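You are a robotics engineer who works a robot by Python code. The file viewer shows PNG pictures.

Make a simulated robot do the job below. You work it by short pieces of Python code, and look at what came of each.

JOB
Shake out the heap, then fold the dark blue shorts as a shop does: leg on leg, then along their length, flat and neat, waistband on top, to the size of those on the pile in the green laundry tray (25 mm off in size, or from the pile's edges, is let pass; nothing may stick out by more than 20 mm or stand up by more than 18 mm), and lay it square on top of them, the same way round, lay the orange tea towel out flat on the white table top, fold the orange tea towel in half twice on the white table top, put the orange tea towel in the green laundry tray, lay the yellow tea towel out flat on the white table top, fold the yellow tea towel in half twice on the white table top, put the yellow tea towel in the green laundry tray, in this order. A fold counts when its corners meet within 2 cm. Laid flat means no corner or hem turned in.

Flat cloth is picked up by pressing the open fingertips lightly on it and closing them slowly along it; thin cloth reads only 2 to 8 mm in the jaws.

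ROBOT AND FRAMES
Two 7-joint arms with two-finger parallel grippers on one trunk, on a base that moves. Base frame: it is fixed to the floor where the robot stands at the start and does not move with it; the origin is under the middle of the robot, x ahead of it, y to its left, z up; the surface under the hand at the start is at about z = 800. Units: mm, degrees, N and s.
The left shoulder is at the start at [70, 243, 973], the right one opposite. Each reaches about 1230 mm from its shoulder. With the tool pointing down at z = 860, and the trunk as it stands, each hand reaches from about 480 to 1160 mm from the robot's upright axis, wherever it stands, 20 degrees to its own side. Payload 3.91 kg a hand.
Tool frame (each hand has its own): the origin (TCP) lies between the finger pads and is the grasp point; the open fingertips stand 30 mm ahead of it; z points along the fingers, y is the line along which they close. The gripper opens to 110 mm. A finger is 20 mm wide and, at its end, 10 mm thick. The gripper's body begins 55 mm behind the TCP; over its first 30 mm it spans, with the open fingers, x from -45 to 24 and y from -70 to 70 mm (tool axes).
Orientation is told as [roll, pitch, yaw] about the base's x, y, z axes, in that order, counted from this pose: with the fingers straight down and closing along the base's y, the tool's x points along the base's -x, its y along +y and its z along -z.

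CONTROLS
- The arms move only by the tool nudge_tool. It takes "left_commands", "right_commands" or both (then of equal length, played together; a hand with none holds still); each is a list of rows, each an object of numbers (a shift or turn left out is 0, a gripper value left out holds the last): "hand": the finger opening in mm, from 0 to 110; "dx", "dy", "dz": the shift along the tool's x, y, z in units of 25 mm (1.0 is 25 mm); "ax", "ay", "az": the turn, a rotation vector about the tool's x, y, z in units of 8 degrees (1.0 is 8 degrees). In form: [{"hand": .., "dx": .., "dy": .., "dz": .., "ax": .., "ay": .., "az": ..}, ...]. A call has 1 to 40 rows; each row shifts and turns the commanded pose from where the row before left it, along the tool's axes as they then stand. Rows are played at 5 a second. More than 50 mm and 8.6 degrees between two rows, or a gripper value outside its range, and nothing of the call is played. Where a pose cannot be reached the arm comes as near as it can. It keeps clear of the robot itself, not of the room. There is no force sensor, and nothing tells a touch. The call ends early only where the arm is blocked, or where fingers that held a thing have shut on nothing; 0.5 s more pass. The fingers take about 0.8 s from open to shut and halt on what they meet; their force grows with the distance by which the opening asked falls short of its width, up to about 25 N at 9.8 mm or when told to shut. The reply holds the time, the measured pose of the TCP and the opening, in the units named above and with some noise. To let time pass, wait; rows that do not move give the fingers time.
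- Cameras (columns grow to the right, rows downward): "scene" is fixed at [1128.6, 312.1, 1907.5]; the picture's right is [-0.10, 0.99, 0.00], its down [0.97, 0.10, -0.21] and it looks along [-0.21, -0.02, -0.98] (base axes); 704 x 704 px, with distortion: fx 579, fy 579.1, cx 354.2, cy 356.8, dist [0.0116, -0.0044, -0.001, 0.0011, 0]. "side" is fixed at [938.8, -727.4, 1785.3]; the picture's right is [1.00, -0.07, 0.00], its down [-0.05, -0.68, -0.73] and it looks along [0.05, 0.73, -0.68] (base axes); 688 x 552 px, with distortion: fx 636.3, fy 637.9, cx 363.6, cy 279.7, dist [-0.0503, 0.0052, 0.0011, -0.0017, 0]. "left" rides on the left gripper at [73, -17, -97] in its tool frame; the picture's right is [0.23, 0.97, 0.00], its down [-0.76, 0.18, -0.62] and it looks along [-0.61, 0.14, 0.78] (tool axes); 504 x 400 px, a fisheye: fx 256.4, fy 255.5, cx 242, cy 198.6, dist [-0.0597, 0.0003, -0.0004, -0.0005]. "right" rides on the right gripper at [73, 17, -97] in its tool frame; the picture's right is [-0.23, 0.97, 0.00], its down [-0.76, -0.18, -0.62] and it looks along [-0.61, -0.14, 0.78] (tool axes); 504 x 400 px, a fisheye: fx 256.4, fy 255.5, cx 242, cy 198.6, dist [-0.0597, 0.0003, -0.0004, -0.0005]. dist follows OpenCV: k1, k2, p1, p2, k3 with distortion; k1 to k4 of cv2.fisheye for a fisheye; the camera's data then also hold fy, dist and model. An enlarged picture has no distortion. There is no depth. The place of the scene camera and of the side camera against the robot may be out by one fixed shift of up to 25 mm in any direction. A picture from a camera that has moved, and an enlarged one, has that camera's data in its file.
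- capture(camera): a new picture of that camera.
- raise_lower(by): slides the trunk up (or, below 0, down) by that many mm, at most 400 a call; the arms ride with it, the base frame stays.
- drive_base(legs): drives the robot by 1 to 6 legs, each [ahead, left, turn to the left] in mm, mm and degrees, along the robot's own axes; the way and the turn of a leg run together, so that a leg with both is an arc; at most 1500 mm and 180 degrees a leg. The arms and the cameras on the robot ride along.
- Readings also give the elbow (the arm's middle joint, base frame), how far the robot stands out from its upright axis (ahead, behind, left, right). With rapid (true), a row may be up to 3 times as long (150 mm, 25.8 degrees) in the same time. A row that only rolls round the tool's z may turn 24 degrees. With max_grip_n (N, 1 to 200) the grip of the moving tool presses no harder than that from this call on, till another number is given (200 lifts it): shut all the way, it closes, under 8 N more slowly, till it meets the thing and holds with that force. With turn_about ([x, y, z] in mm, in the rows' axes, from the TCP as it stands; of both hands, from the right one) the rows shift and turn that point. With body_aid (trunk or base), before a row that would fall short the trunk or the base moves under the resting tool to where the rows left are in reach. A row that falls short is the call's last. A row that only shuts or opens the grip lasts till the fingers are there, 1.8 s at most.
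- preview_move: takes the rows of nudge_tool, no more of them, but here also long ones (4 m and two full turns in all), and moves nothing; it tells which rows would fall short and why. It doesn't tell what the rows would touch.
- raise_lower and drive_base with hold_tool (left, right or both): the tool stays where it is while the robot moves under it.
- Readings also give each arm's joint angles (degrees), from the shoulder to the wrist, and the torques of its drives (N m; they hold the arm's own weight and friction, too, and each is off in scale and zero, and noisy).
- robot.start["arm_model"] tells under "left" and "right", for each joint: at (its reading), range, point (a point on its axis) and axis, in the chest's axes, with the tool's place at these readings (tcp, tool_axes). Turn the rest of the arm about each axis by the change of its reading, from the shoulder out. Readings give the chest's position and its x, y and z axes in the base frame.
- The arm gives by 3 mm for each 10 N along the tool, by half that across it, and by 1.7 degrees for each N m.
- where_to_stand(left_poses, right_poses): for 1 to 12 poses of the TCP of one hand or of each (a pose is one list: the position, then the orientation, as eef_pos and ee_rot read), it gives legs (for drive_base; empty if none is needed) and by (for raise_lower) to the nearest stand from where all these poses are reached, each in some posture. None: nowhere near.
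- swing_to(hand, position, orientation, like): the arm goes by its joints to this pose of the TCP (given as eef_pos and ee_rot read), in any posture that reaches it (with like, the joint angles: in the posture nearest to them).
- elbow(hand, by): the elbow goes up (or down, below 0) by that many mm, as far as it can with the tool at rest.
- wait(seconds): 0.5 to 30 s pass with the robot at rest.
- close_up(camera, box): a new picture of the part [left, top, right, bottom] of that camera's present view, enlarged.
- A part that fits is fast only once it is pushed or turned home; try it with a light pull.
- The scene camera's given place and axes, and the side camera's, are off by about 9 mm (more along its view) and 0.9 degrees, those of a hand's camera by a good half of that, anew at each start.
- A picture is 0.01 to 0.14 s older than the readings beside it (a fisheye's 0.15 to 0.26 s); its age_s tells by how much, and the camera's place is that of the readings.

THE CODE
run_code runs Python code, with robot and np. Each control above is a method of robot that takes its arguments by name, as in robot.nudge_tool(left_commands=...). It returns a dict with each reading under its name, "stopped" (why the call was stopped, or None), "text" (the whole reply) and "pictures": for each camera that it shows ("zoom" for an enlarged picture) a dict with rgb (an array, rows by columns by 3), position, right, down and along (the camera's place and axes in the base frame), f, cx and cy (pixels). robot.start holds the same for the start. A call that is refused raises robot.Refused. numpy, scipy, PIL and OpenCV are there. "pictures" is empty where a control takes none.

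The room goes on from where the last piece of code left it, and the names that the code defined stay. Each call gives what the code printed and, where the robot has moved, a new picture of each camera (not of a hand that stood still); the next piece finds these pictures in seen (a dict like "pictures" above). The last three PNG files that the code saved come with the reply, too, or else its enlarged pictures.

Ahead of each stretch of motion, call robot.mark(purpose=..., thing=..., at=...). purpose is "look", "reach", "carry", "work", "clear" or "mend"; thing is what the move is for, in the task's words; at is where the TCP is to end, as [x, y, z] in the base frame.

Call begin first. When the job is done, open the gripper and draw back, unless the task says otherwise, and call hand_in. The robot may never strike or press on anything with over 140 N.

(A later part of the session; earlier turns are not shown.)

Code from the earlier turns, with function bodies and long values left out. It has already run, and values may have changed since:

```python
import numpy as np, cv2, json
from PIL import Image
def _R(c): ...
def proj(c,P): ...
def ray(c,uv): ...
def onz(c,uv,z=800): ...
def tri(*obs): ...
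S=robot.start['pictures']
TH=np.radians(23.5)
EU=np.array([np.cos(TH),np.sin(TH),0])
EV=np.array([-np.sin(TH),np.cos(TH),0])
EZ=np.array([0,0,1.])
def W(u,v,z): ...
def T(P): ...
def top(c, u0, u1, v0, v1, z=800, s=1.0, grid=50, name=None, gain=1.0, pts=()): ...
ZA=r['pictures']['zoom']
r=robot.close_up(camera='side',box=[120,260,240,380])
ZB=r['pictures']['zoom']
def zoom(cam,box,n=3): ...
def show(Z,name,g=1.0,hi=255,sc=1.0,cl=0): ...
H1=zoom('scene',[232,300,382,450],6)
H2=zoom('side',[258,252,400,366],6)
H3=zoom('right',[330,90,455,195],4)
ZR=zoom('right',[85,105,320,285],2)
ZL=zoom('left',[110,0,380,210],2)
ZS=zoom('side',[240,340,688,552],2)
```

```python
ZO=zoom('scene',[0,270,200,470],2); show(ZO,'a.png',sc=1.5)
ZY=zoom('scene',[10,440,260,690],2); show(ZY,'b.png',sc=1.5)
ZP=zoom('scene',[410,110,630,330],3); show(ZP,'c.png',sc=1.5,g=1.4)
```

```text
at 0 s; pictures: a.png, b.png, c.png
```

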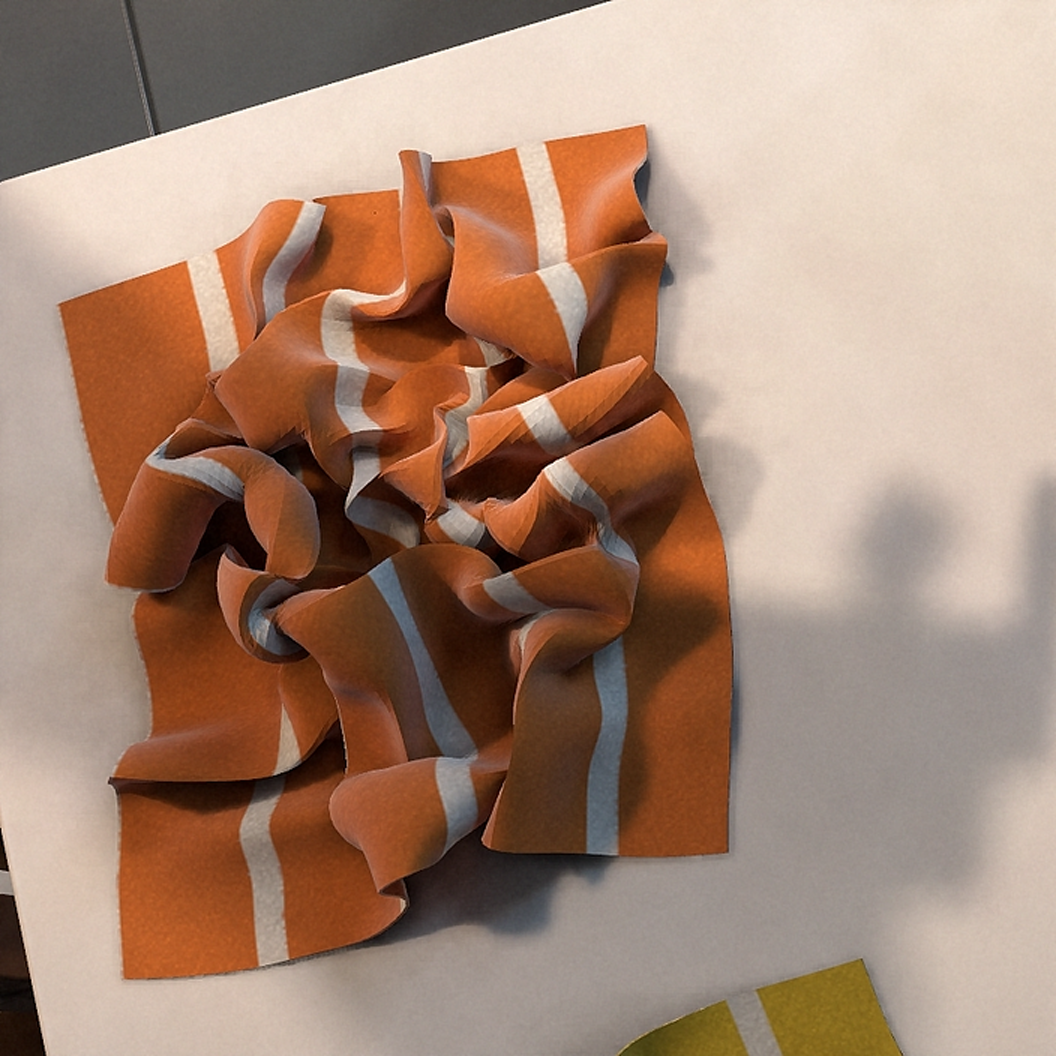

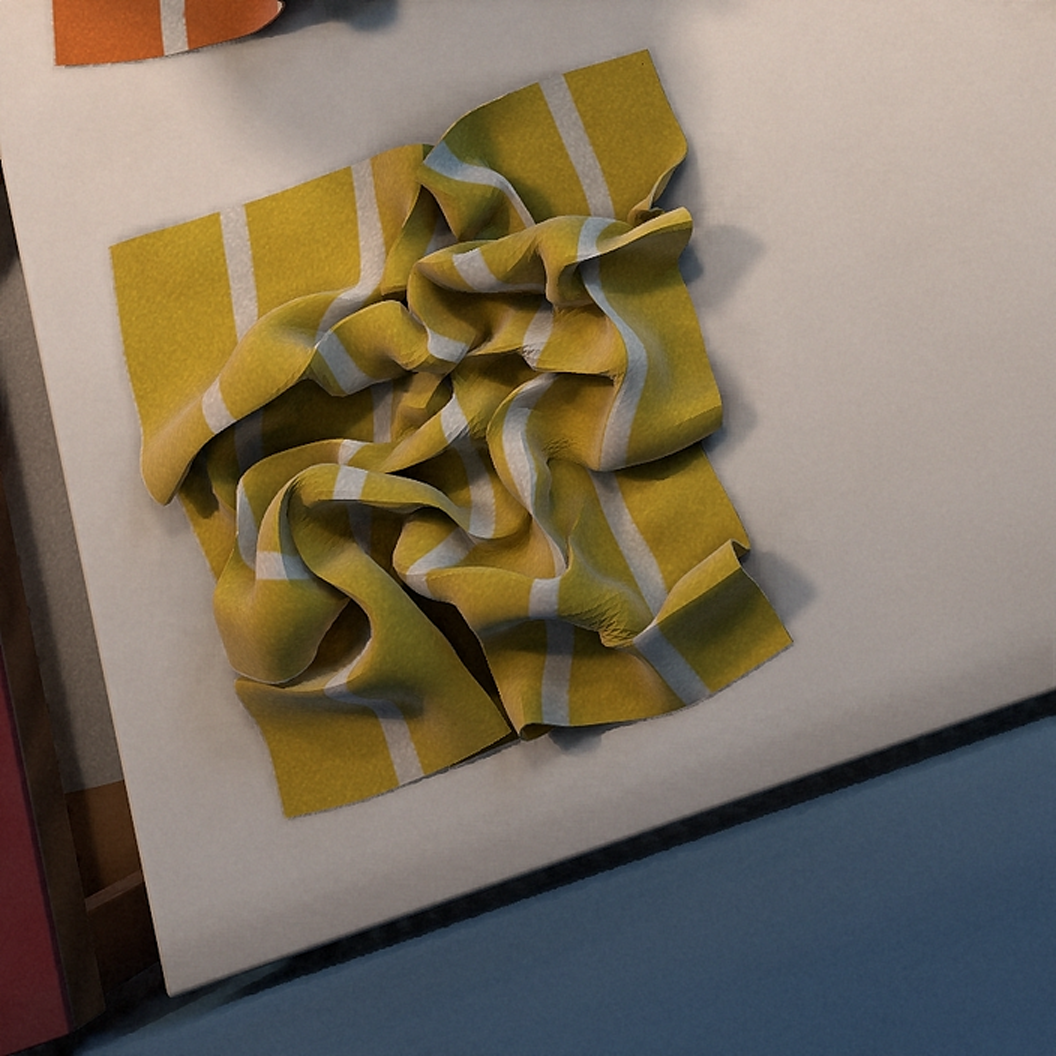

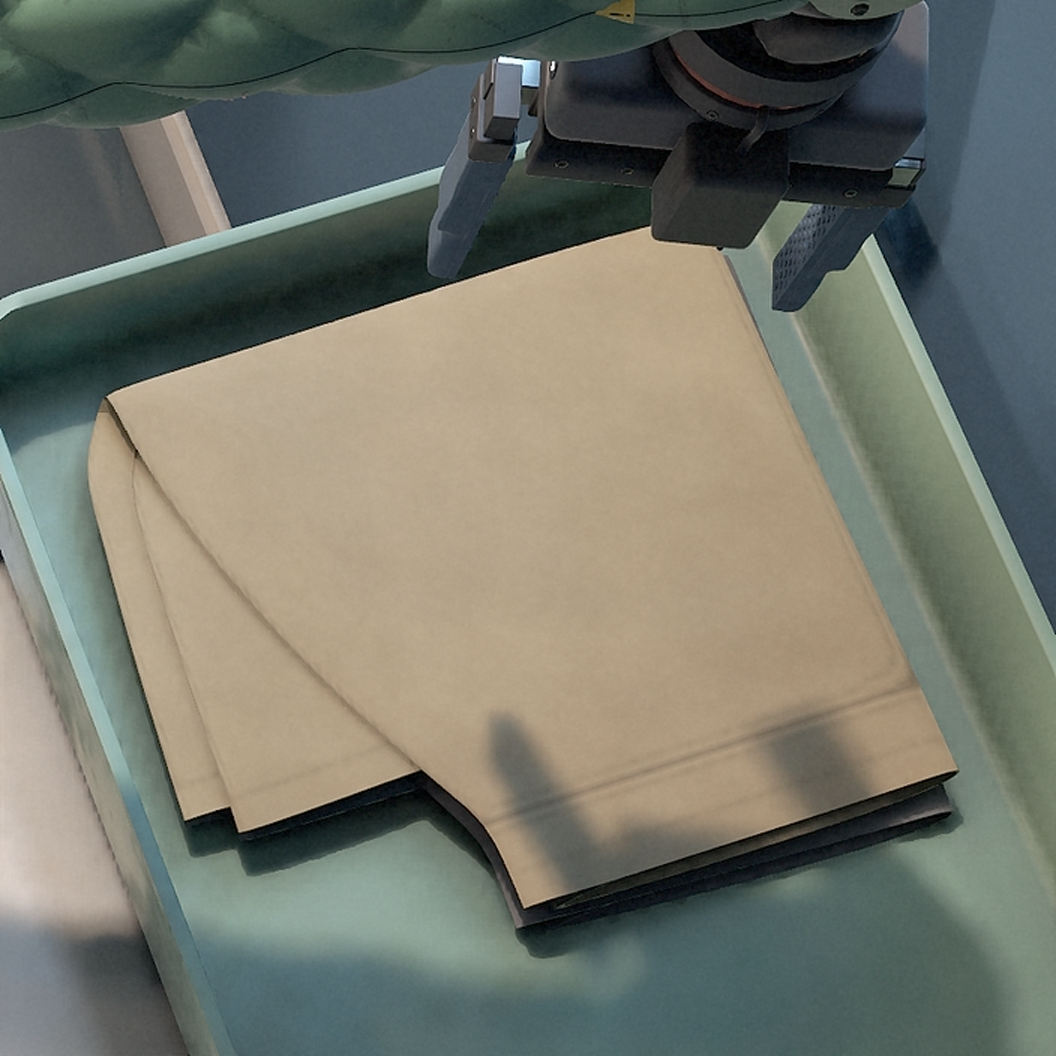

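```python
from scipy.spatial.transform import Rotation as Rot
from scipy.optimize import least_squares
R0=np.diag([-1.,1,-1])
def Rrpy(rpy): return Rot.from_euler('xyz',rpy,degrees=True).as_matrix()@R0
def rpyR(R): return Rot.from_matrix(R@R0.T).as_euler('xyz',degrees=True)
ST=robot.start
def hp(st,h): return np.array(st[h+'_eef_pos'],float),Rrpy(st[h+'_ee_rot'])
CAL={k:np.zeros(6) for k in('scene','side','left','right')}
CT={'left':np.array([[0.23,0.97,0],[-0.76,0.18,-0.62],[-0.61,0.14,0.78]]),'right':np.array([[-0.23,0.97,0],[-0.76,-0.18,-0.62],[-0.61,-0.14,0.78]])}
def fix(c,name,cal=None):
    p=(cal or CAL)[name]; c=dict(c); R=_R(c)
    if name in('left','right'):   # correction in camera axes
        c['position']=c['position']+p[:3]@R; R=Rot.from_rotvec(p[3:]).as_matrix()@R
    else:
        c['position']=c['position']+p[:3]; R=R@Rot.from_rotvec(p[3:]).as_matrix().T
    c['right'],c['down'],c['along']=R; return c
def up(uv,s): return ((uv[0]+.5)/s-.5,(uv[1]+.5)/s-.5)
def lite(Z): return {a:b for a,b in Z.items() if a not in('rgb','fl')}
ZT=zoom('side',[150,100,400,300],1)
OBS=[] # (point, cam, Z, uv, sigma px)
def ob(pt,cam,Z,uv,s=1,sig=1.): OBS.append((pt,cam,lite(Z),up(uv,s),sig))
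for pt,l in {'oNL':[('right',ZR,(531,257),2),('side',ZS,(61,832),2),('scene',ZO,(645,125),1.5)],
 'oNR':[('right',ZR,(256,476),2),('scene',ZO,(59,303),1.5)],
 'oFL':[('right',ZR,(781,607),2),('side',ZS,(522,674),2),('scene',ZO,(728,852),1.5)],
 'oFR':[('right',ZR,(526,715),2),('side',ZS,(704,1011),2),('scene',ZO,(124,978),1.5)],
 'yNL':[('right',ZR,(870,628),2),('side',ZS,(562,593),2),('scene',ZY,(648,49),1.5)],
 'yNR':[('right',ZR,(608,769),2),('side',ZS,(827,921),2),('scene',ZY,(109,246),1.5)],
 'yFL':[('side',ZS,(899,436),2),('scene',ZY,(793,642),1.5)],
 'yFR':[('side',ZS,(1144,690),2),('scene',ZY,(288,818),1.5)],
 'pWR':[('left',ZL,(486,854),2),('scene',ZP,(525,908),1.5),('side',ZT,(264,270),1)],
 'pWL':[('left',ZL,(759,809),2),('scene',ZP,(958,771),1.5),('side',ZT,(196,166),1)],
 'pH1':[('left',ZL,(320,795),2),('scene',ZP,(239,833),1.5)],
 'pFR':[('left',ZL,(181,430),2),('scene',ZP,(106,398),1.5)],
 'crotch':[('scene',H1,(673,188),1.6),('side',H2,(229,258),1.8),('right',H3,(502,474),1.8)],
 }.items():
    for cam,Z,uv,s in l: ob(pt,cam,Z,uv,s,1.0 if pt!='crotch' else 2)
def tool(st,h,p): P,R=hp(st,h); return P+R@np.array(p,float)
for cam,Z,h,p,uv,s in [('scene',ZP,'left',(-10,55,30),(773,308),1.5),('scene',ZP,'left',(-10,-65,30),(428,275),1.5),
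   ('scene',ZA,'right',(-10,-55,30),(221,409),1),('scene',ZA,'right',(-10,65,30),(621,450),1),
   ('side',ZB,'right',(0,-65,30),(347,446),1),('side',ZB,'right',(-10,55,30),(425,161),1),
   ('right',ZR,'right',(10,-55,30),(349,447),2),('right',ZR,'right',(-10,-55,30),(396,528),2),
   ('left',ZL,'left',(10,-55,30),(285,699),2),('left',ZL,'left',(10,55,30),(706,790),2),('left',ZL,'left',(-10,55,30),(678,845),2)]:
    ob(tool(ST,h,p),cam,Z,uv,s,3)
FLAT={'oNL','oNR','oFL','oFR','yNL','yNR','yFL','yFR'}
def calib():
    global CAL,PTS,ZTAB
    names=sorted({o[0] for o in OBS if isinstance(o[0],str)})
    x0=[]
    for n in names: x0+=list(tri(*[(fix(o[2],o[1]),o[3]) for o in OBS if isinstance(o[0],str) and o[0]==n])[0])
    cams=['scene','side','left','right']
    def un(x): return {c:x[6*i:6*i+6]*[1,1,1,.001,.001,.001] for i,c in enumerate(cams)},x[24:27],x[27],dict(zip(names,x[28:].reshape(-1,3)))
    def res(x):
        cal,sh,zt,P=un(x); r=[]
        for pt,cam,Z,uv,sig in OBS: r+=list((proj(fix(Z,cam,cal),P[pt] if isinstance(pt,str) else pt)-uv)/sig)
        for c in cams:
            fx=c in('scene','side'); r+=list((cal[c][:3]-(sh if fx else 0))/(6 if fx else 3))+list(cal[c][3:]/np.radians(.55 if fx else .3))
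        r+=list(sh/14)+[(zt-802)/8]+[(P[n][2]-zt)/1. for n in names if n in FLAT]
        return np.array(r)
    s=least_squares(res,np.r_[np.zeros(27),800,x0],loss='soft_l1'); CAL,sh,ZTAB,PTS=un(s.x)
    sd=np.sqrt(np.diag(np.linalg.inv(s.jac.T@s.jac)))
    for c in cams: print(c,CAL[c][:3].round(1),np.degrees(CAL[c][3:]).round(2))
    print('shift',sh.round(1),'z flat cloth',round(ZTAB,1),'+-',sd[27].round(1),'cost',round(s.cost,1))
    print((s.fun[:2*len(OBS)].reshape(-1,2)**2).sum(1).round(1))
    for n in names: print(n,T(PTS[n]).round(1))
calib()
```

```text
scene [ 2.2 16.1  5.9] [ 0.5  -0.06 -0.01]
side [ 6.1 27.8  1.4] [-0.53  0.11 -0.82]
left [-2.2  1.3 -6.4] [-0.08  0.24 -0.2 ]
right [ 4.3 -6.  -4. ] [0.29 0.01 0.18]
shift [ 3.7 19.3  3.3] z flat cloth 799.8 +- 2.3 cost 15.4
[0.1 0.3 0.1 0.1 0.  0.8 0.  0.1 0.3 0.3 0.  0.1 0.  0.  0.2 0.3 0.2 0.
 0.  0.  0.  2.1 0.1 0.1 2.1 0.  0.5 0.1 0.  0.  0.  0.2 0.6 0.2 0.4 0.
 0.  1.7 0.4 0.1 1.3 0.5 0.2 0.2 0.2]
crotch [ 885.4 -114.   883.6]
oFL [ 958.4 -506.1  799.5]
oFR [ 937.3 -721.5  799.5]
oNL [ 681.  -472.7  800.2]
oNR [ 683.2 -697.2  799.6]
pFR [672.7 183.  828.8]
pH1 [870.7 172.8 823.5]
pWL [935.9 463.6 829. ]
pWR [936.8 273.  825.9]
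yFL [1272.2 -469.2  799.8]
yFR [1275.3 -688.2  799.8]
yNL [1010.  -468.8  799.6]
yNR [1022.4 -713.8  800.4]
at 0 s; pictures: 039_zoom.png
```

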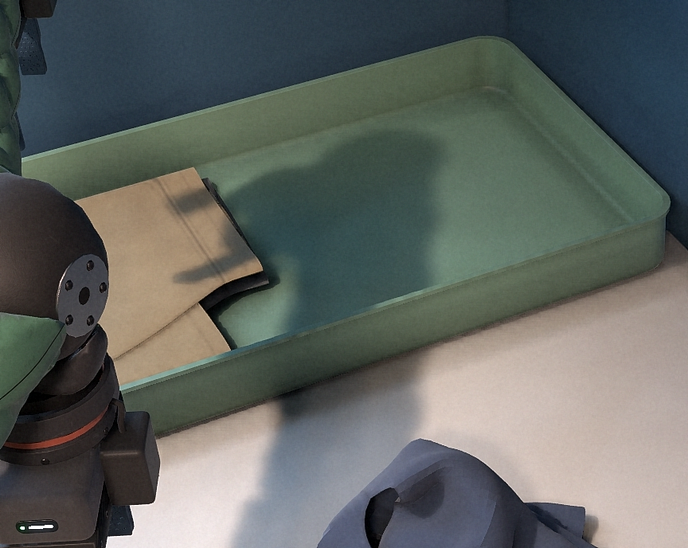

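```python
def t3(*l):
    P,e=tri(*[(fix(Z,cam),up(uv,s)) for cam,Z,uv,s in l]); return T(P).round(),e
def o3(cam,Z,uv,s=1,z=800): return T(onz(fix(Z,cam),up(uv,s),z)).round(1)
for n,a,b in [('A',(478,1083),(1152,513)),('B',(165,980),(1115,780)),('C',(820,905),(910,288)),('top',(905,360),(388,68)),('hem1',(285,80),(82,850)),('hem2',(52,488),(620,905)),('k',(107,543),(603,925)),('knee',(230,997),(1115,700))]:
    print(n,t3(('scene',H1,a,1.6),('side',H2,b,1.8)))
print('tray rim',t3(('scene',S['scene'],(526,499),1),('side',S['side'],(393,177),1)))
top(fix(S['scene'],'scene'),550,1400,-800,600,name='a.png',s=0.95)
Z=zoom('scene',[255,380,365,460],8); show(Z,'b.png',g=1.6,hi=130,sc=1.6,cl=3); H4=Z
Z=zoom('side',[325,275,405,355],8); show(Z,'c.png',g=1.5,hi=150,sc=1.8,cl=3); H5=Z
```

```text
A (array([1073., -226.,  807.]), [0.4, 0.4])
B (array([1024., -295.,  804.]), [0.3, 0.3])
C (array([1057., -131.,  809.]), [0.6, 0.6])
top (array([944., -73., 886.]), [0.2, 0.2])
hem1 (array([ 804., -200.,  804.]), [0.4, 0.4])
hem2 (array([ 899., -287.,  823.]), [1.8, 1.8])
k (array([ 906., -277.,  799.]), [4.8, 4.8])
knee (array([1034., -279.,  812.]), [0.3, 0.3])
tray rim (array([1293.,  141.,  853.]), [1.1, 1.1])
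at 0 s; pictures: a.png, b.png, c.png
```

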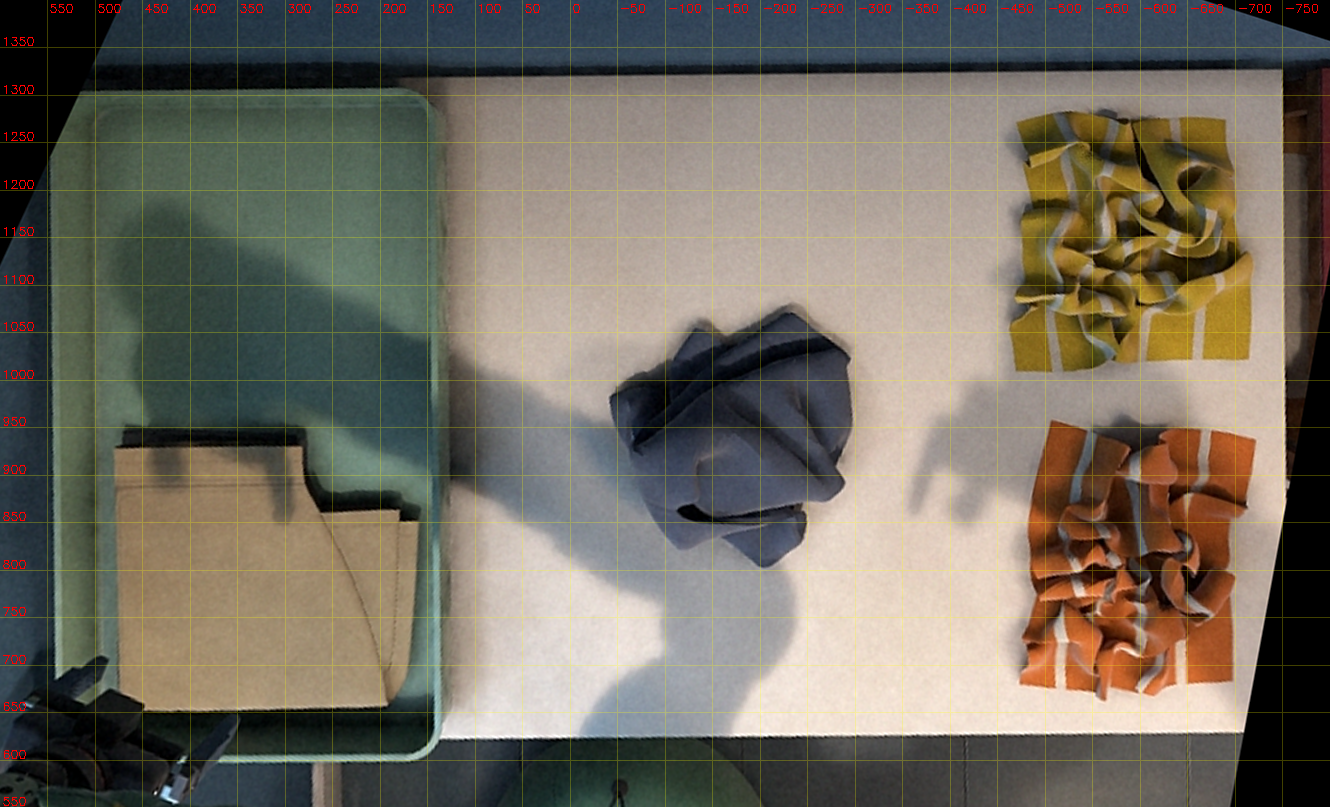

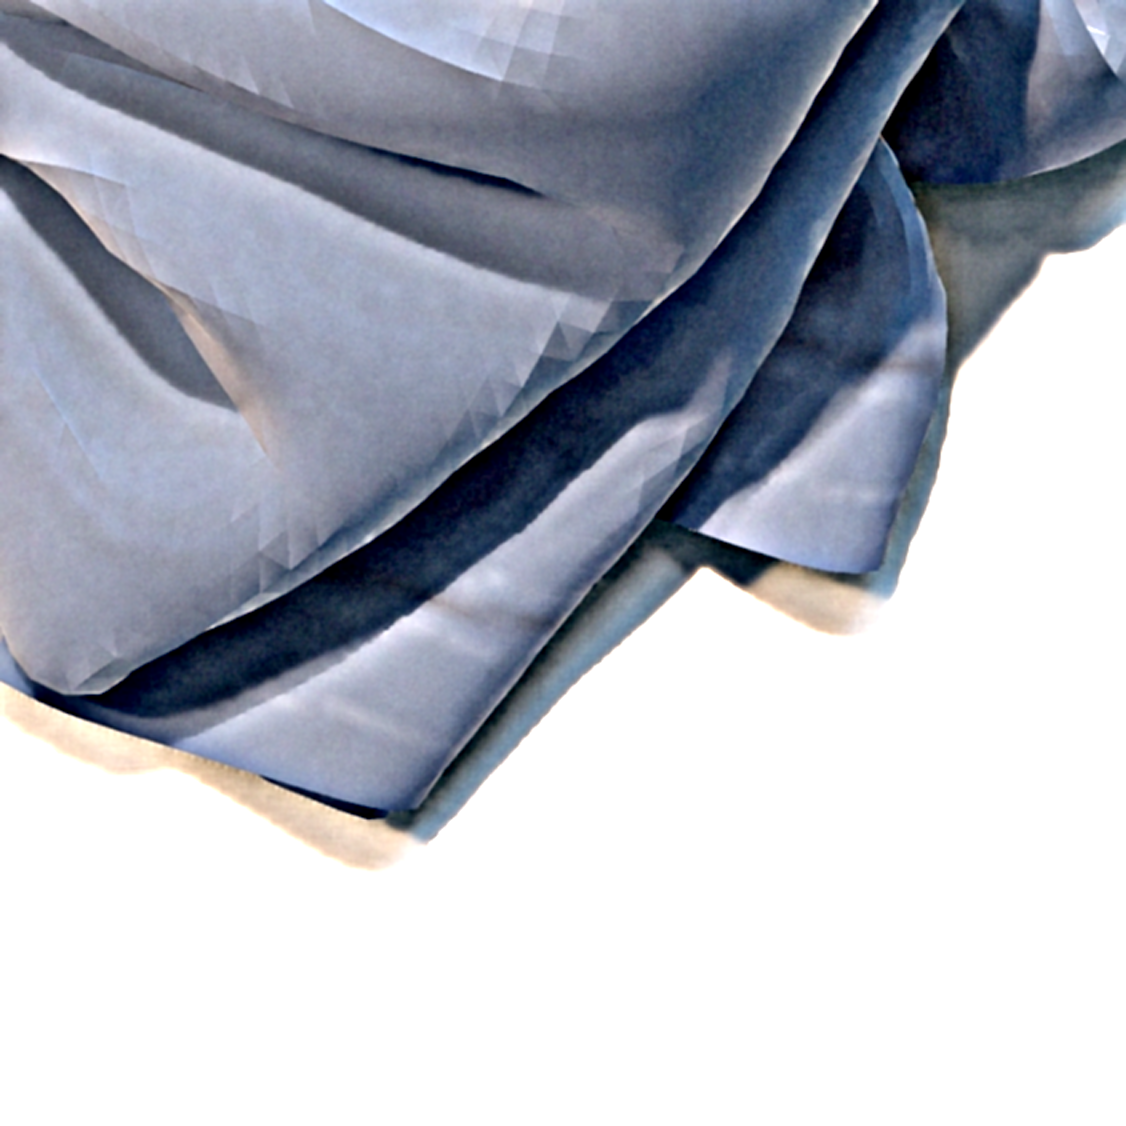

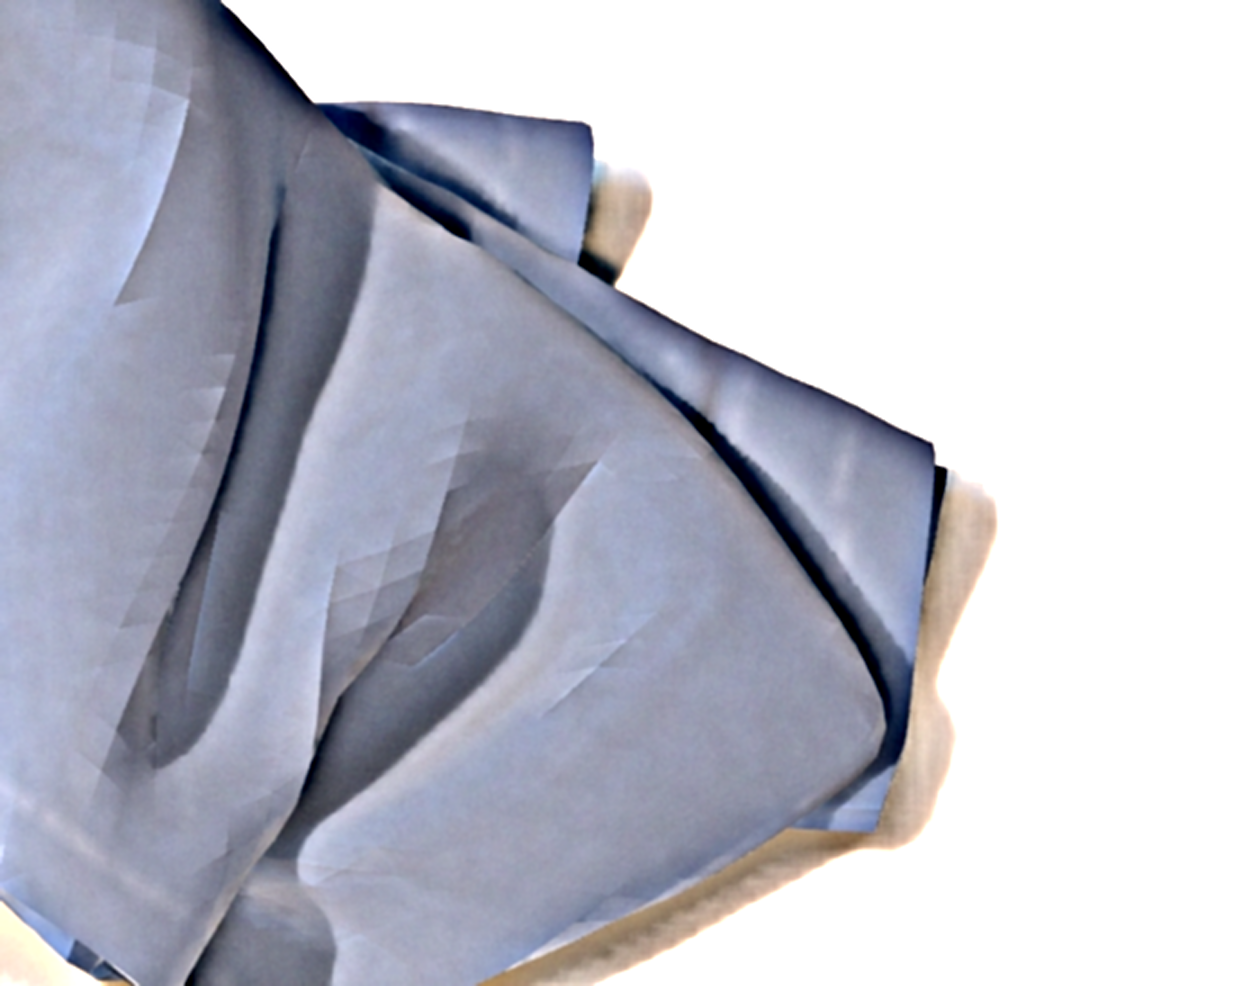

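```python
TH=np.radians(24); EU=np.array([np.cos(TH),np.sin(TH),0]); EV=np.array([-np.sin(TH),np.cos(TH),0])
Z=zoom('side',[270,40,420,200],2); show(Z,'a.png',g=1.8); ZW=Z
top(fix(ZP,'scene'),600,1000,100,560,z=827,s=2.2,name='b.png',gain=1.4)
for n in PTS: print(n,T(PTS[n]).round())
c=fix(S['side'],'side')
for uv in [(332,20),(333,100)]:
    d=ray(c,uv); 
    for uw in (1325,1340): print(uv,T(c['position']+d*(uw-c['position']@EU)/(d@EU)).round())
print('table corner NL',o3('left',ZL,(971,47),2,799))
print('tray rim',[o3('left',ZL,p,2,853) for p in [(950,47),(1003,140),(850,880),(3,330),(500,180)]])
print('skirting',o3('scene',S['scene'],(385,10),1,0),o3('scene',S['scene'],(440,150),1,0))
print(robot.where_to_stand(left_poses=[list(W(650,30,830))+[0,0,24],list(W(1100,130,830))+[0,0,24]],right_poses=[list(W(650,-350,830))+[0,0,24],list(W(1100,-450,830))+[0,0,24]])['text'])
print(robot.preview_move(right_commands=[{'dx':-2,'az':3},{'dx':-2}])['text'])
```

```text
crotch [ 884. -122.  884.]
oFL [ 954. -514.  799.]
oFR [ 931. -730.  799.]
oNL [ 677. -479.  800.]
oNR [ 677. -703.  800.]
pFR [674. 177. 829.]
pH1 [872. 165. 824.]
pWL [940. 455. 829.]
pWR [939. 265. 826.]
yFL [1268. -480.  800.]
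yFR [1269. -699.  800.]
yNL [1006. -478.  800.]
yNR [1016. -723.  800.]
(332, 20) [1325.  523. 1115.]
(332, 20) [1340.  554. 1101.]
(333, 100) [1325.  536.  872.]
(333, 100) [1340.  567.  853.]
table corner NL [624.9 514.6 799. ]
tray rim [array([634.1, 478.2, 853. ]), array([658.1, 501.4, 853. ]), array([992.1, 510.8, 853. ]), array([633.8, 135.4, 853. ]), array([633.7, 332.4, 853. ])]
skirting [-479.   519.9    0. ] [146.  520.8   0. ]
legs: [[225.0, 300.0, 0.0], [0.0, 0.0, 15.0]]
by: 0.0
every row is in reach
at 0 s; pictures: scene, side, a.png, b.png
```

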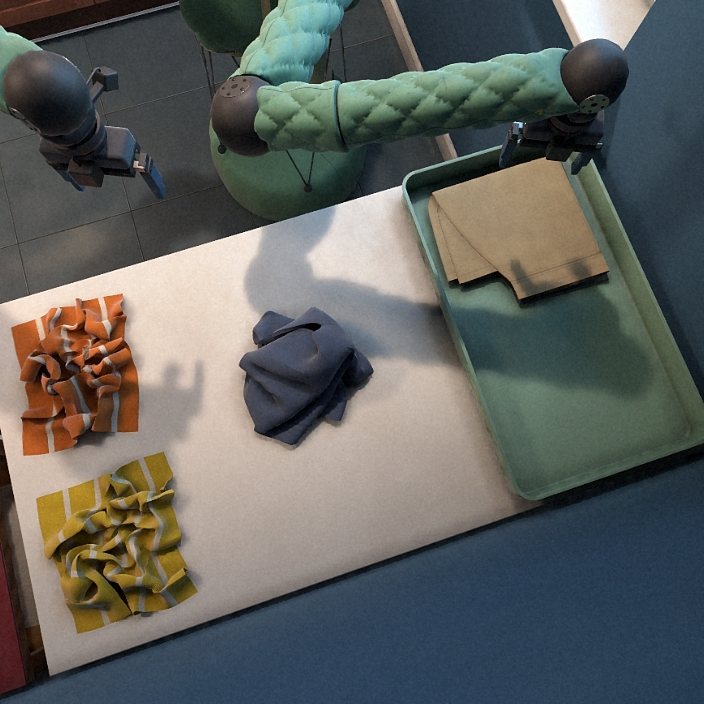

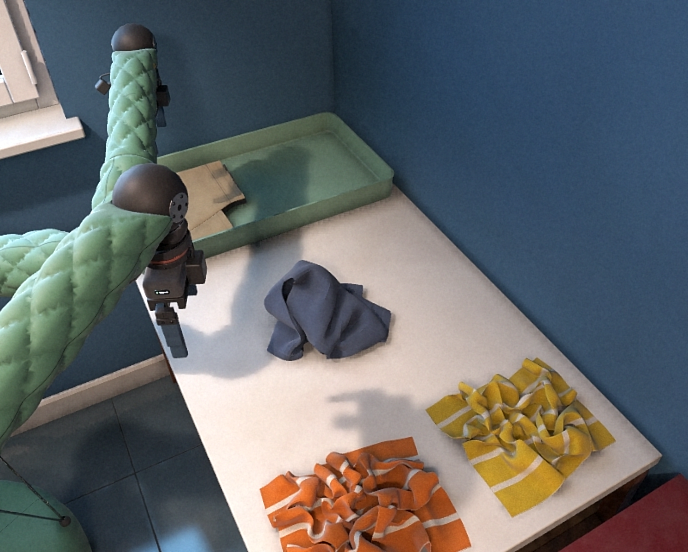

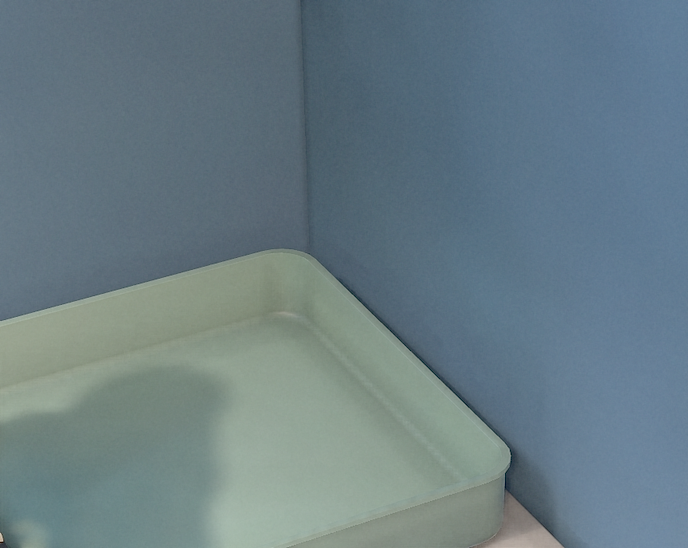

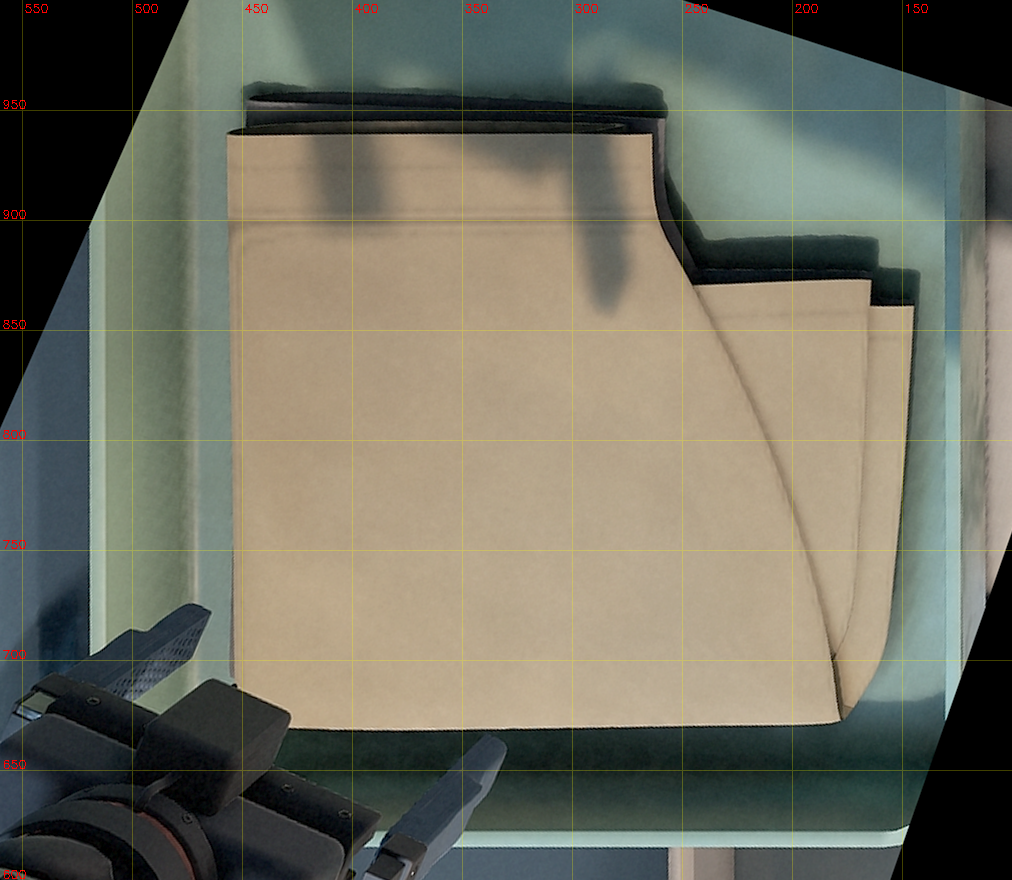

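```python
from scipy.interpolate import PchipInterpolator
from scipy.spatial.transform import RotationSpline, Slerp
ST=robot.start
def upd(r,pr=True):
    global ST
    ST=r
    if pr:
        if r['stopped']: print('STOPPED',r['stopped'])
        for h in('left','right'):
            P,R=hp(r,h); print(h,T(P).round(1),'rpy(table)',rpyR(RT.T@R).round(1),'gap',r[h+'_finger_gap'],'q',np.round(r[h+'_joint angles']).astype(int),'elb',T(r[h+'_elbow']).round())
        x,y,a=r['robot x, y, heading']; print('base',T([x,y,0])[:2].round(),a,'chest z',r['chest position'][2],'t',r['time'])
    return r
RT=np.array([EU,EV,EZ]).T
def drive(u,v,hd=24,**k):
    x,y,a=ST['robot x, y, heading']; d=(W(u,v,0)-[x,y,0])[:2]; th=np.radians(hd-a); ang=-(np.radians(a)+th/2)
    l=np.array([[np.cos(ang),-np.sin(ang)],[np.sin(ang),np.cos(ang)]])@d/np.sinc(th/2/np.pi)
    return upd(robot.drive_base(legs=[[float(l[0]),float(l[1]),float(hd-a)]],**k))
robot.mark(purpose='reach',thing='dark blue shorts',at=[float(a) for a in W(868,-249,1136)])
r=drive(130,-190); print(r['text'])
```

```text
left [ 705.8  409.6 1054.5] rpy(table) [-0.   0.4  0.6] gap 109.9 q [103 -18  73 108  71 106  85] elb [ 709.  -68. 1104.]
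right [ 869.  -238.9 1135.1] rpy(table) [0.  0.2 0.6] gap 109.9 q [ 124   30  -98   93  -60   98 -117] elb [ 609. -665. 1243.]
base [ 130. -188.] 24.4 chest z 972.4 t 2.8
time: 2.8
left_eef_pos: [478.2, 661.3, 1054.5]
left_ee_rot: [0.0, 0.4, 24.6]
left_finger_gap: 109.9
left_joint angles: [103.2, -17.6, 72.6, 108.3, 70.8, 105.7, 84.6]
left_joint torques: [46.41, -2.8, -19.64, -4.8, -0.37, 0.22, -0.05]
left_elbow: [675.0, 226.0, 1104.0]
right_eef_pos: [891.0, 135.2, 1135.1]
right_ee_rot: [0.0, 0.2, 24.6]
right_finger_gap: 109.9
right_joint angles: [124.4, 30.2, -97.7, 93.1, -60.3, 98.1, -116.9]
right_joint torques: [50.99, 0.76, 15.31, -7.35, 0.03, 0.29, 0.17]
right_elbow: [827.0, -360.0, 1243.0]
trunk travel left (down, up): [-418.0, 522.0]
robot x, y, heading: [195.3, -118.9, 24.4]
stands out: [800.0, 270.0, 660.0, 570.0]
chest position: [204.4, -114.0, 972.4]
chest axes: [[0.9094, 0.4157, -0.0105], [-0.4157, 0.9095, 0.0003], [0.0097, 0.0041, 0.9999]]
at 3 s; pictures: scene, right, left, side
```

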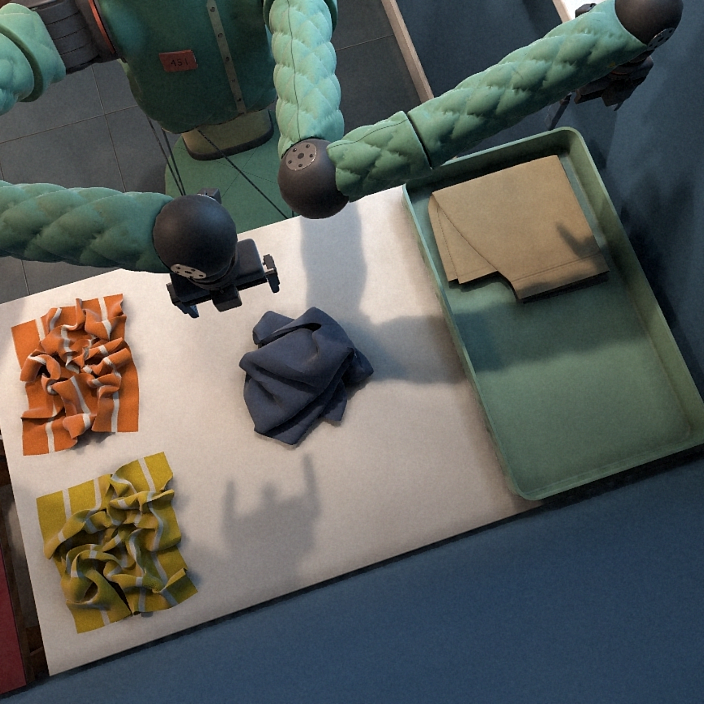

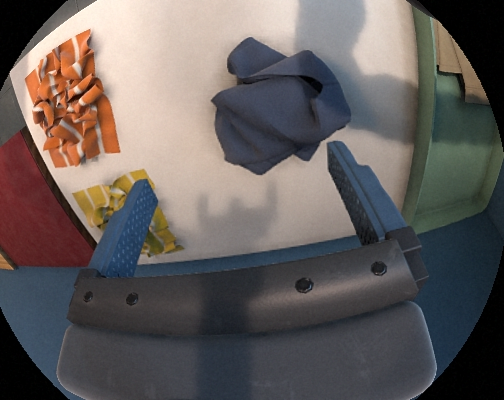

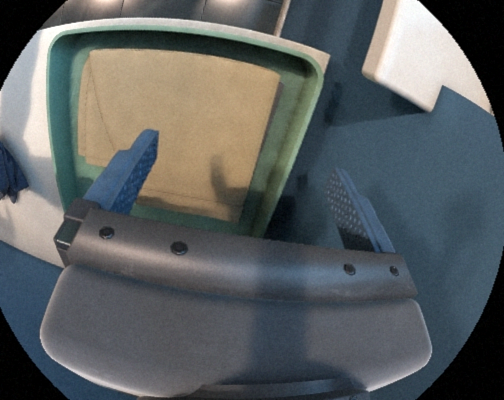

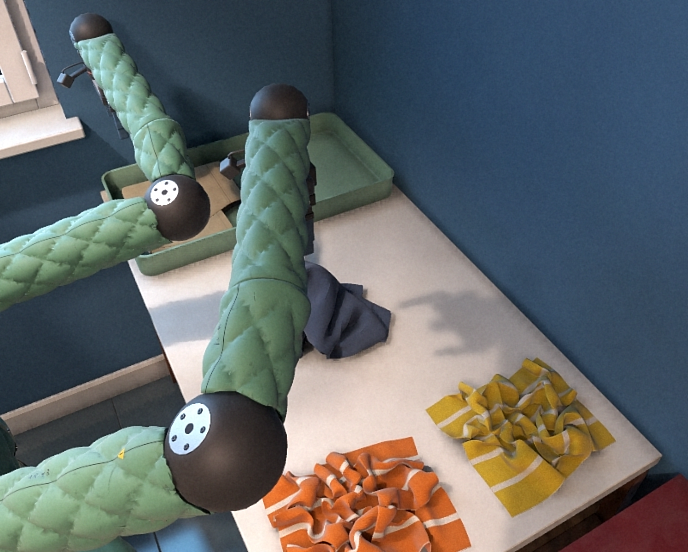

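```python
AM=robot.start['arm_model']
def chest(st=None):
    st=st or ST; return np.array(st['chest position']),np.array(st['chest axes']).T
def fk(h,q,ch=None):
    m=AM[h]; R=np.eye(3); t=np.zeros(3); pts=[]; ax=[]
    for i in range(7):
        p=np.array(m['point'][i]); a=np.array(m['axis'][i]); a=a/np.linalg.norm(a)
        pts.append(R@p+t); ax.append(R@a)
        Ri=Rot.from_rotvec(a*np.radians(q[i]-m['at'][i])).as_matrix(); t=R@(p-Ri@p)+t; R=R@Ri
    c,C=ch or chest()
    return c+C@(R@np.array(m['tcp'])+t),C@R@np.array(m['tool_axes']).T,np.array(pts)@C.T+c,np.array(ax)@C.T
for h in('left','right'):
    P,R,pts,ax=fk(h,ST[h+'_joint angles']); print(P.round(1),ST[h+'_eef_pos'],rpyR(R).round(1))
print(ST['chest axes'])
```

```text
[ 468.6  657.1 1060.8] [478.2, 661.3, 1054.5] [ 0.  -0.1 24.5]
[ 880.5  130.2 1143.9] [891.0, 135.2, 1135.1] [-0.  -0.5 24.5]
[[0.9094, 0.4157, -0.0105], [-0.4157, 0.9095, 0.0003], [0.0097, 0.0041, 0.9999]]
at 3 s; pictures: none, as the robot has not moved
```

```python
def Rt(yaw=0,pitch=0,roll=0):
    # table-frame orientation: first yaw about the tool's own axis, then tilt; pitch>0: fingers point ahead (+u); roll>0: fingers point left (+v)
    return RT@Rot.from_euler('x',roll,degrees=True).as_matrix()@Rot.from_euler('y',-pitch,degrees=True).as_matrix()@Rot.from_euler('z',yaw,degrees=True).as_matrix()@R0
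def swivel(h,pts):
    s,e,w=pts[1],pts[3],pts[5]; n=(w-s)/np.linalg.norm(w-s); d=e-s-n*((e-s)@n); upv=EZ-n*n[2]; upv/=np.linalg.norm(upv); out=np.cross(upv,n)*(1 if h=='left' else -1)
    return np.degrees(np.arctan2(d@out,d@upv))
def ik(h,P,R,q0,sw=None,ch=None,it=60):
    q=np.array(q0,float); lo,hi=np.array(AM[h]['range']).T
    for i in range(it):
        p,r,pts,ax=fk(h,q,ch); e=np.r_[(P-p)/300,Rot.from_matrix(R@r.T).as_rotvec()]
        J=np.vstack([np.cross(ax,p-pts).T/300,ax.T])
        if sw is not None:
            s0=swivel(h,pts); g=np.zeros(7)
            for j in range(4):
                q2=q.copy();q2[j]+=.5; g[j]=(swivel(h,fk(h,q2,ch)[2])-s0)/.5
            J=np.vstack([J,g*.5]); e=np.r_[e,np.radians((sw-s0+180)%360-180)*.5]
        if np.linalg.norm(e)<2e-3: break
        dq=np.degrees(J.T@np.linalg.solve(J@J.T+1e-3*np.eye(len(e)),e)); dq*=min(1,25/np.abs(dq).max()); q=np.clip(q+dq,lo,hi)
    return q,np.linalg.norm(e),fk(h,q,ch)[2]
for h in('left','right'): print(h,'swivel',swivel(h,fk(h,ST[h+'_joint angles'])[2]))
q=ST['left_joint angles']; P,R=hp(ST,'left')
for sw in range(-90,100,15):
    q,e,pts=ik('left',W(800,50,1100),Rt(-90),q,sw); print(sw,q.round(),round(e,3),T(pts[3]).round())
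q=ST['left_joint angles']
for sw in range(-90,-280,-15):
    q,e,pts=ik('left',W(800,50,1100),Rt(-90),q,sw); print(sw,q.round(),round(e,3),T(pts[3]).round())
q=ST['right_joint angles']
for sw in (75,60,45,30):
    q,e,pts=ik('right',W(1020,-300,830),Rt(-125),q,sw); print(sw,q.round(),round(e,3),T(pts[3]).round())
```

```text
left swivel -93.38607095037679
right swivel 75.67518217693166
-90 [117. -23.  89. 121.  66. 104.  27.] 1.312 [ 657. -117. 1205.]
-75 [136. -23. 114. 116.  62.  93.  34.] 1.025 [ 569. -121. 1327.]
-60 [150. -23. 134. 110.  52.  82.  43.] 0.633 [ 478. -128. 1400.]
-45 [159. -23. 147. 108.  41.  74.  53.] 0.337 [ 410. -135. 1434.]
-30 [167. -23. 147. 109.  28.  67.  65.] 0.567 [ 343. -135. 1459.]
-15 [170. -13. 147. 113.  14.  63.  78.] 0.93 [ 322.  -42. 1492.]
0 [170.  -4. 147. 117.   1.  62.  92.] 1.229 [ 323.   39. 1500.]
15 [170.   4. 147. 120.  -9.  65. 106.] 1.514 [ 322.  113. 1498.]
30 [170.  11. 147. 124. -17.  70. 119.] 1.778 [ 319.  182. 1486.]
45 [170.  19. 147. 127. -21.  77. 130.] 2.017 [ 315.  248. 1466.]
60 [170.  26. 147. 129. -22.  84. 140.] 2.229 [ 309.  313. 1437.]
75 [170.  34. 147. 131. -22.  90. 150.] 2.413 [ 302.  376. 1398.]
90 [170.  42. 147. 133. -20.  95. 159.] 2.571 [ 292.  436. 1348.]
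-90 [117. -23.  89. 121.  66. 104.  27.] 1.312 [ 657. -117. 1205.]
-105 [100. -23.  64. 118.  67. 115.  22.] 1.222 [ 701. -119. 1074.]
-120 [ 87. -23.  46. 113.  70. 115.  16.] 1.026 [ 709. -126.  970.]
-135 [ 79. -23.  32. 108.  77. 115.  14.] 0.872 [ 702. -132.  909.]
-150 [ 75. -23.  20. 105.  88. 115.  17.] 0.859 [ 695. -139.  878.]
-165 [ 74. -16.   9. 104.  97. 115.  20.] 1.078 [710. -87. 867.]
-180 [ 76.  -8.  -2. 104. 109. 115.  27.] 1.339 [726. -18. 876.]
-195 [ 79.   6. -10. 115. 164. 115.  84.] 1.695 [733. 115. 911.]
-210 [ 84.  16. -18. 122. 164. 115.  97.] 2.003 [720. 202. 955.]
-225 [ 90.  31. -21. 144. 164. 115. 129.] 2.688 [ 664.  331. 1010.]
-240 [ 95.  44. -29. 144. 164. 115. 150.] 2.912 [ 589.  425. 1043.]
-255 [103.  56. -40. 144. 164. 115. 168.] 3.11 [ 501.  494. 1074.]
-270 [116.  59. -54. 144. 164. 115. 172.] 3.206 [ 455.  509. 1125.]
75 [ 104.   30. -107.   83.  -77.   82.   -4.] 0.0 [ 680. -663. 1080.]
60 [ 114.   26. -123.   83.  -65.   72.   -7.] 0.001 [ 671. -632. 1156.]
45 [ 122.   20. -137.   83.  -52.   64.  -13.] 0.001 [ 659. -583. 1221.]
30 [ 128.   12. -147.   83.  -37.   56.  -22.] 0.155 [ 645. -517. 1274.]
at 3 s; pictures: none, as the robot has not moved
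```

```python
def tz(u0,u1,v0,v1,z=800,s=2.0,name='a.png',n=3,gain=1.3,cam='scene',grid=50,pts=(),hi=255,cl=0):
    c=fix(S[cam],cam); uv=proj(c,np.array([W(u,v,z) for u in(u0,u1) for v in(v0,v1)])); H,Wd=S[cam]['rgb'].shape[:2]
    b=[max(0,uv[:,0].min()-2),max(0,uv[:,1].min()-2),min(Wd,uv[:,0].max()+2),min(H,uv[:,1].max()+2)]
    Z=zoom(cam,b,n); Z2=dict(Z); im=255*np.clip(Z['fl']/hi,0,1)
    if cl: bl=cv2.GaussianBlur(im,(0,0),12); im=np.clip(bl+(cv2.GaussianBlur(im,(0,0),0.8)-bl)*cl,0,255)
    Z2['rgb']=im.astype(np.uint8)
    top(fix(Z2,cam),u0,u1,v0,v1,z=z,s=s,name=name,gain=gain,grid=grid,pts=pts); return Z
tz(900,1100,-340,-100,z=806,s=5,grid=20,hi=150,gain=1.5,cl=2,n=5)
CMD={}
def cur(h):
    P,R=hp(ST,h)
    if h in CMD and np.linalg.norm(CMD[h][0]-P)<8 and Rot.from_matrix(CMD[h][1]@R.T).magnitude()<np.radians(3): return CMD[h]
    return P,R,ST[h+'_finger_gap']
def plan(h,wps,ns,smooth=True):
    # wps: list of (uvz or None, R or None, gap or None); ns: rows per segment
    P,R,g=cur(h); Ps=[P];Rs=[R];gs=[None]
    for p,r,gg in wps:
        Ps.append(Ps[-1] if p is None else W(*p)); Rs.append(Rs[-1] if r is None else r); gs.append(gg)
    t=np.r_[0,np.cumsum(ns)]; tt=np.arange(1,t[-1]+1); Q=np.array(Ps)@RT
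    pp=(PchipInterpolator(t,Q)(tt) if smooth and len(t)>2 else np.array([np.interp(tt,t,Q[:,i]) for i in range(3)]).T)@RT.T
    rr=Slerp(t,Rot.from_matrix(Rs))(tt).as_matrix(); rows=[]; g0=g
    for i,k in enumerate(tt):
        j=np.searchsorted(t,k); d=R.T@(pp[i]-P)/25; a=np.degrees(Rot.from_matrix(R.T@rr[i]).as_rotvec())/8
        row={n:round(float(x),4) for n,x in zip(('dx','dy','dz','ax','ay','az'),np.r_[d,a])}
        if k==t[j-1]+1: g0=g
        if gs[j] is not None: g=g0+(gs[j]-g0)*(k-t[j-1])/(t[j]-t[j-1]); row['hand']=round(float(np.clip(g,0,110)),1)
        rows.append(row); P,R=pp[i],rr[i]
    return rows,(P,R,g),pp
def auto(L,Rr,v,w):
    n=len(L or Rr); ns=[1]*n
    for h,wps in(('left',L),('right',Rr)):
        if not wps: continue
        P,R,_=cur(h)
        for i,(p,r,g) in enumerate(wps):
            P2=P if p is None else W(*p); R2=R if r is None else r
            ns[i]=max(ns[i],int(np.ceil(np.linalg.norm(P2-P)/(v[i] if np.ndim(v) else v)-1e-6)),int(np.ceil(np.degrees(Rot.from_matrix(R.T@R2).magnitude())/w-1e-6))); P,R=P2,R2
    return ns
def go(L=None,R=None,ns=None,v=38,w=8.2,dry=False,smooth=True,pr=True,**k):
    a=auto(L,R,v,w); ns=a if ns is None else [x or y for x,y in zip(ns,a)]
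    args={};end={}
    for h,wps in(('left',L),('right',R)):
        if wps: args[h+'_commands'],end[h],_=plan(h,wps,ns,smooth)
    mx=max(25*np.linalg.norm([r['dx'],r['dy'],r['dz']]) for c in args.values() for r in c)
    if dry:
        N=sum(ns); print('rows',ns,'max step',round(mx,1))
        if N>40: print('(too long for one preview)'); return
        print(robot.preview_move(**args)['text']); return
    N=sum(ns)
    for i in range(0,N,40):
        r=robot.nudge_tool(**{a:b[i:i+40] for a,b in args.items()},**k)
        if r['stopped']: break
    for h in end:
        if r['stopped']: CMD.pop(h,None)
        else: CMD[h]=end[h]
    upd(r,pr or bool(r['stopped']))
    if r['stopped'] or 'short' in r['text']: print(r['text'][:700])
    return r
def mark(p,t,at): robot.mark(purpose=p,thing=t,at=[round(float(a),1) for a in W(*at)])
go(R=[((1022,-300,920),Rt(-125),50)],dry=True)
```

```text
rows [16] max step 16.9
every row is in reach
at 3 s; pictures: scene, side, a.png
```

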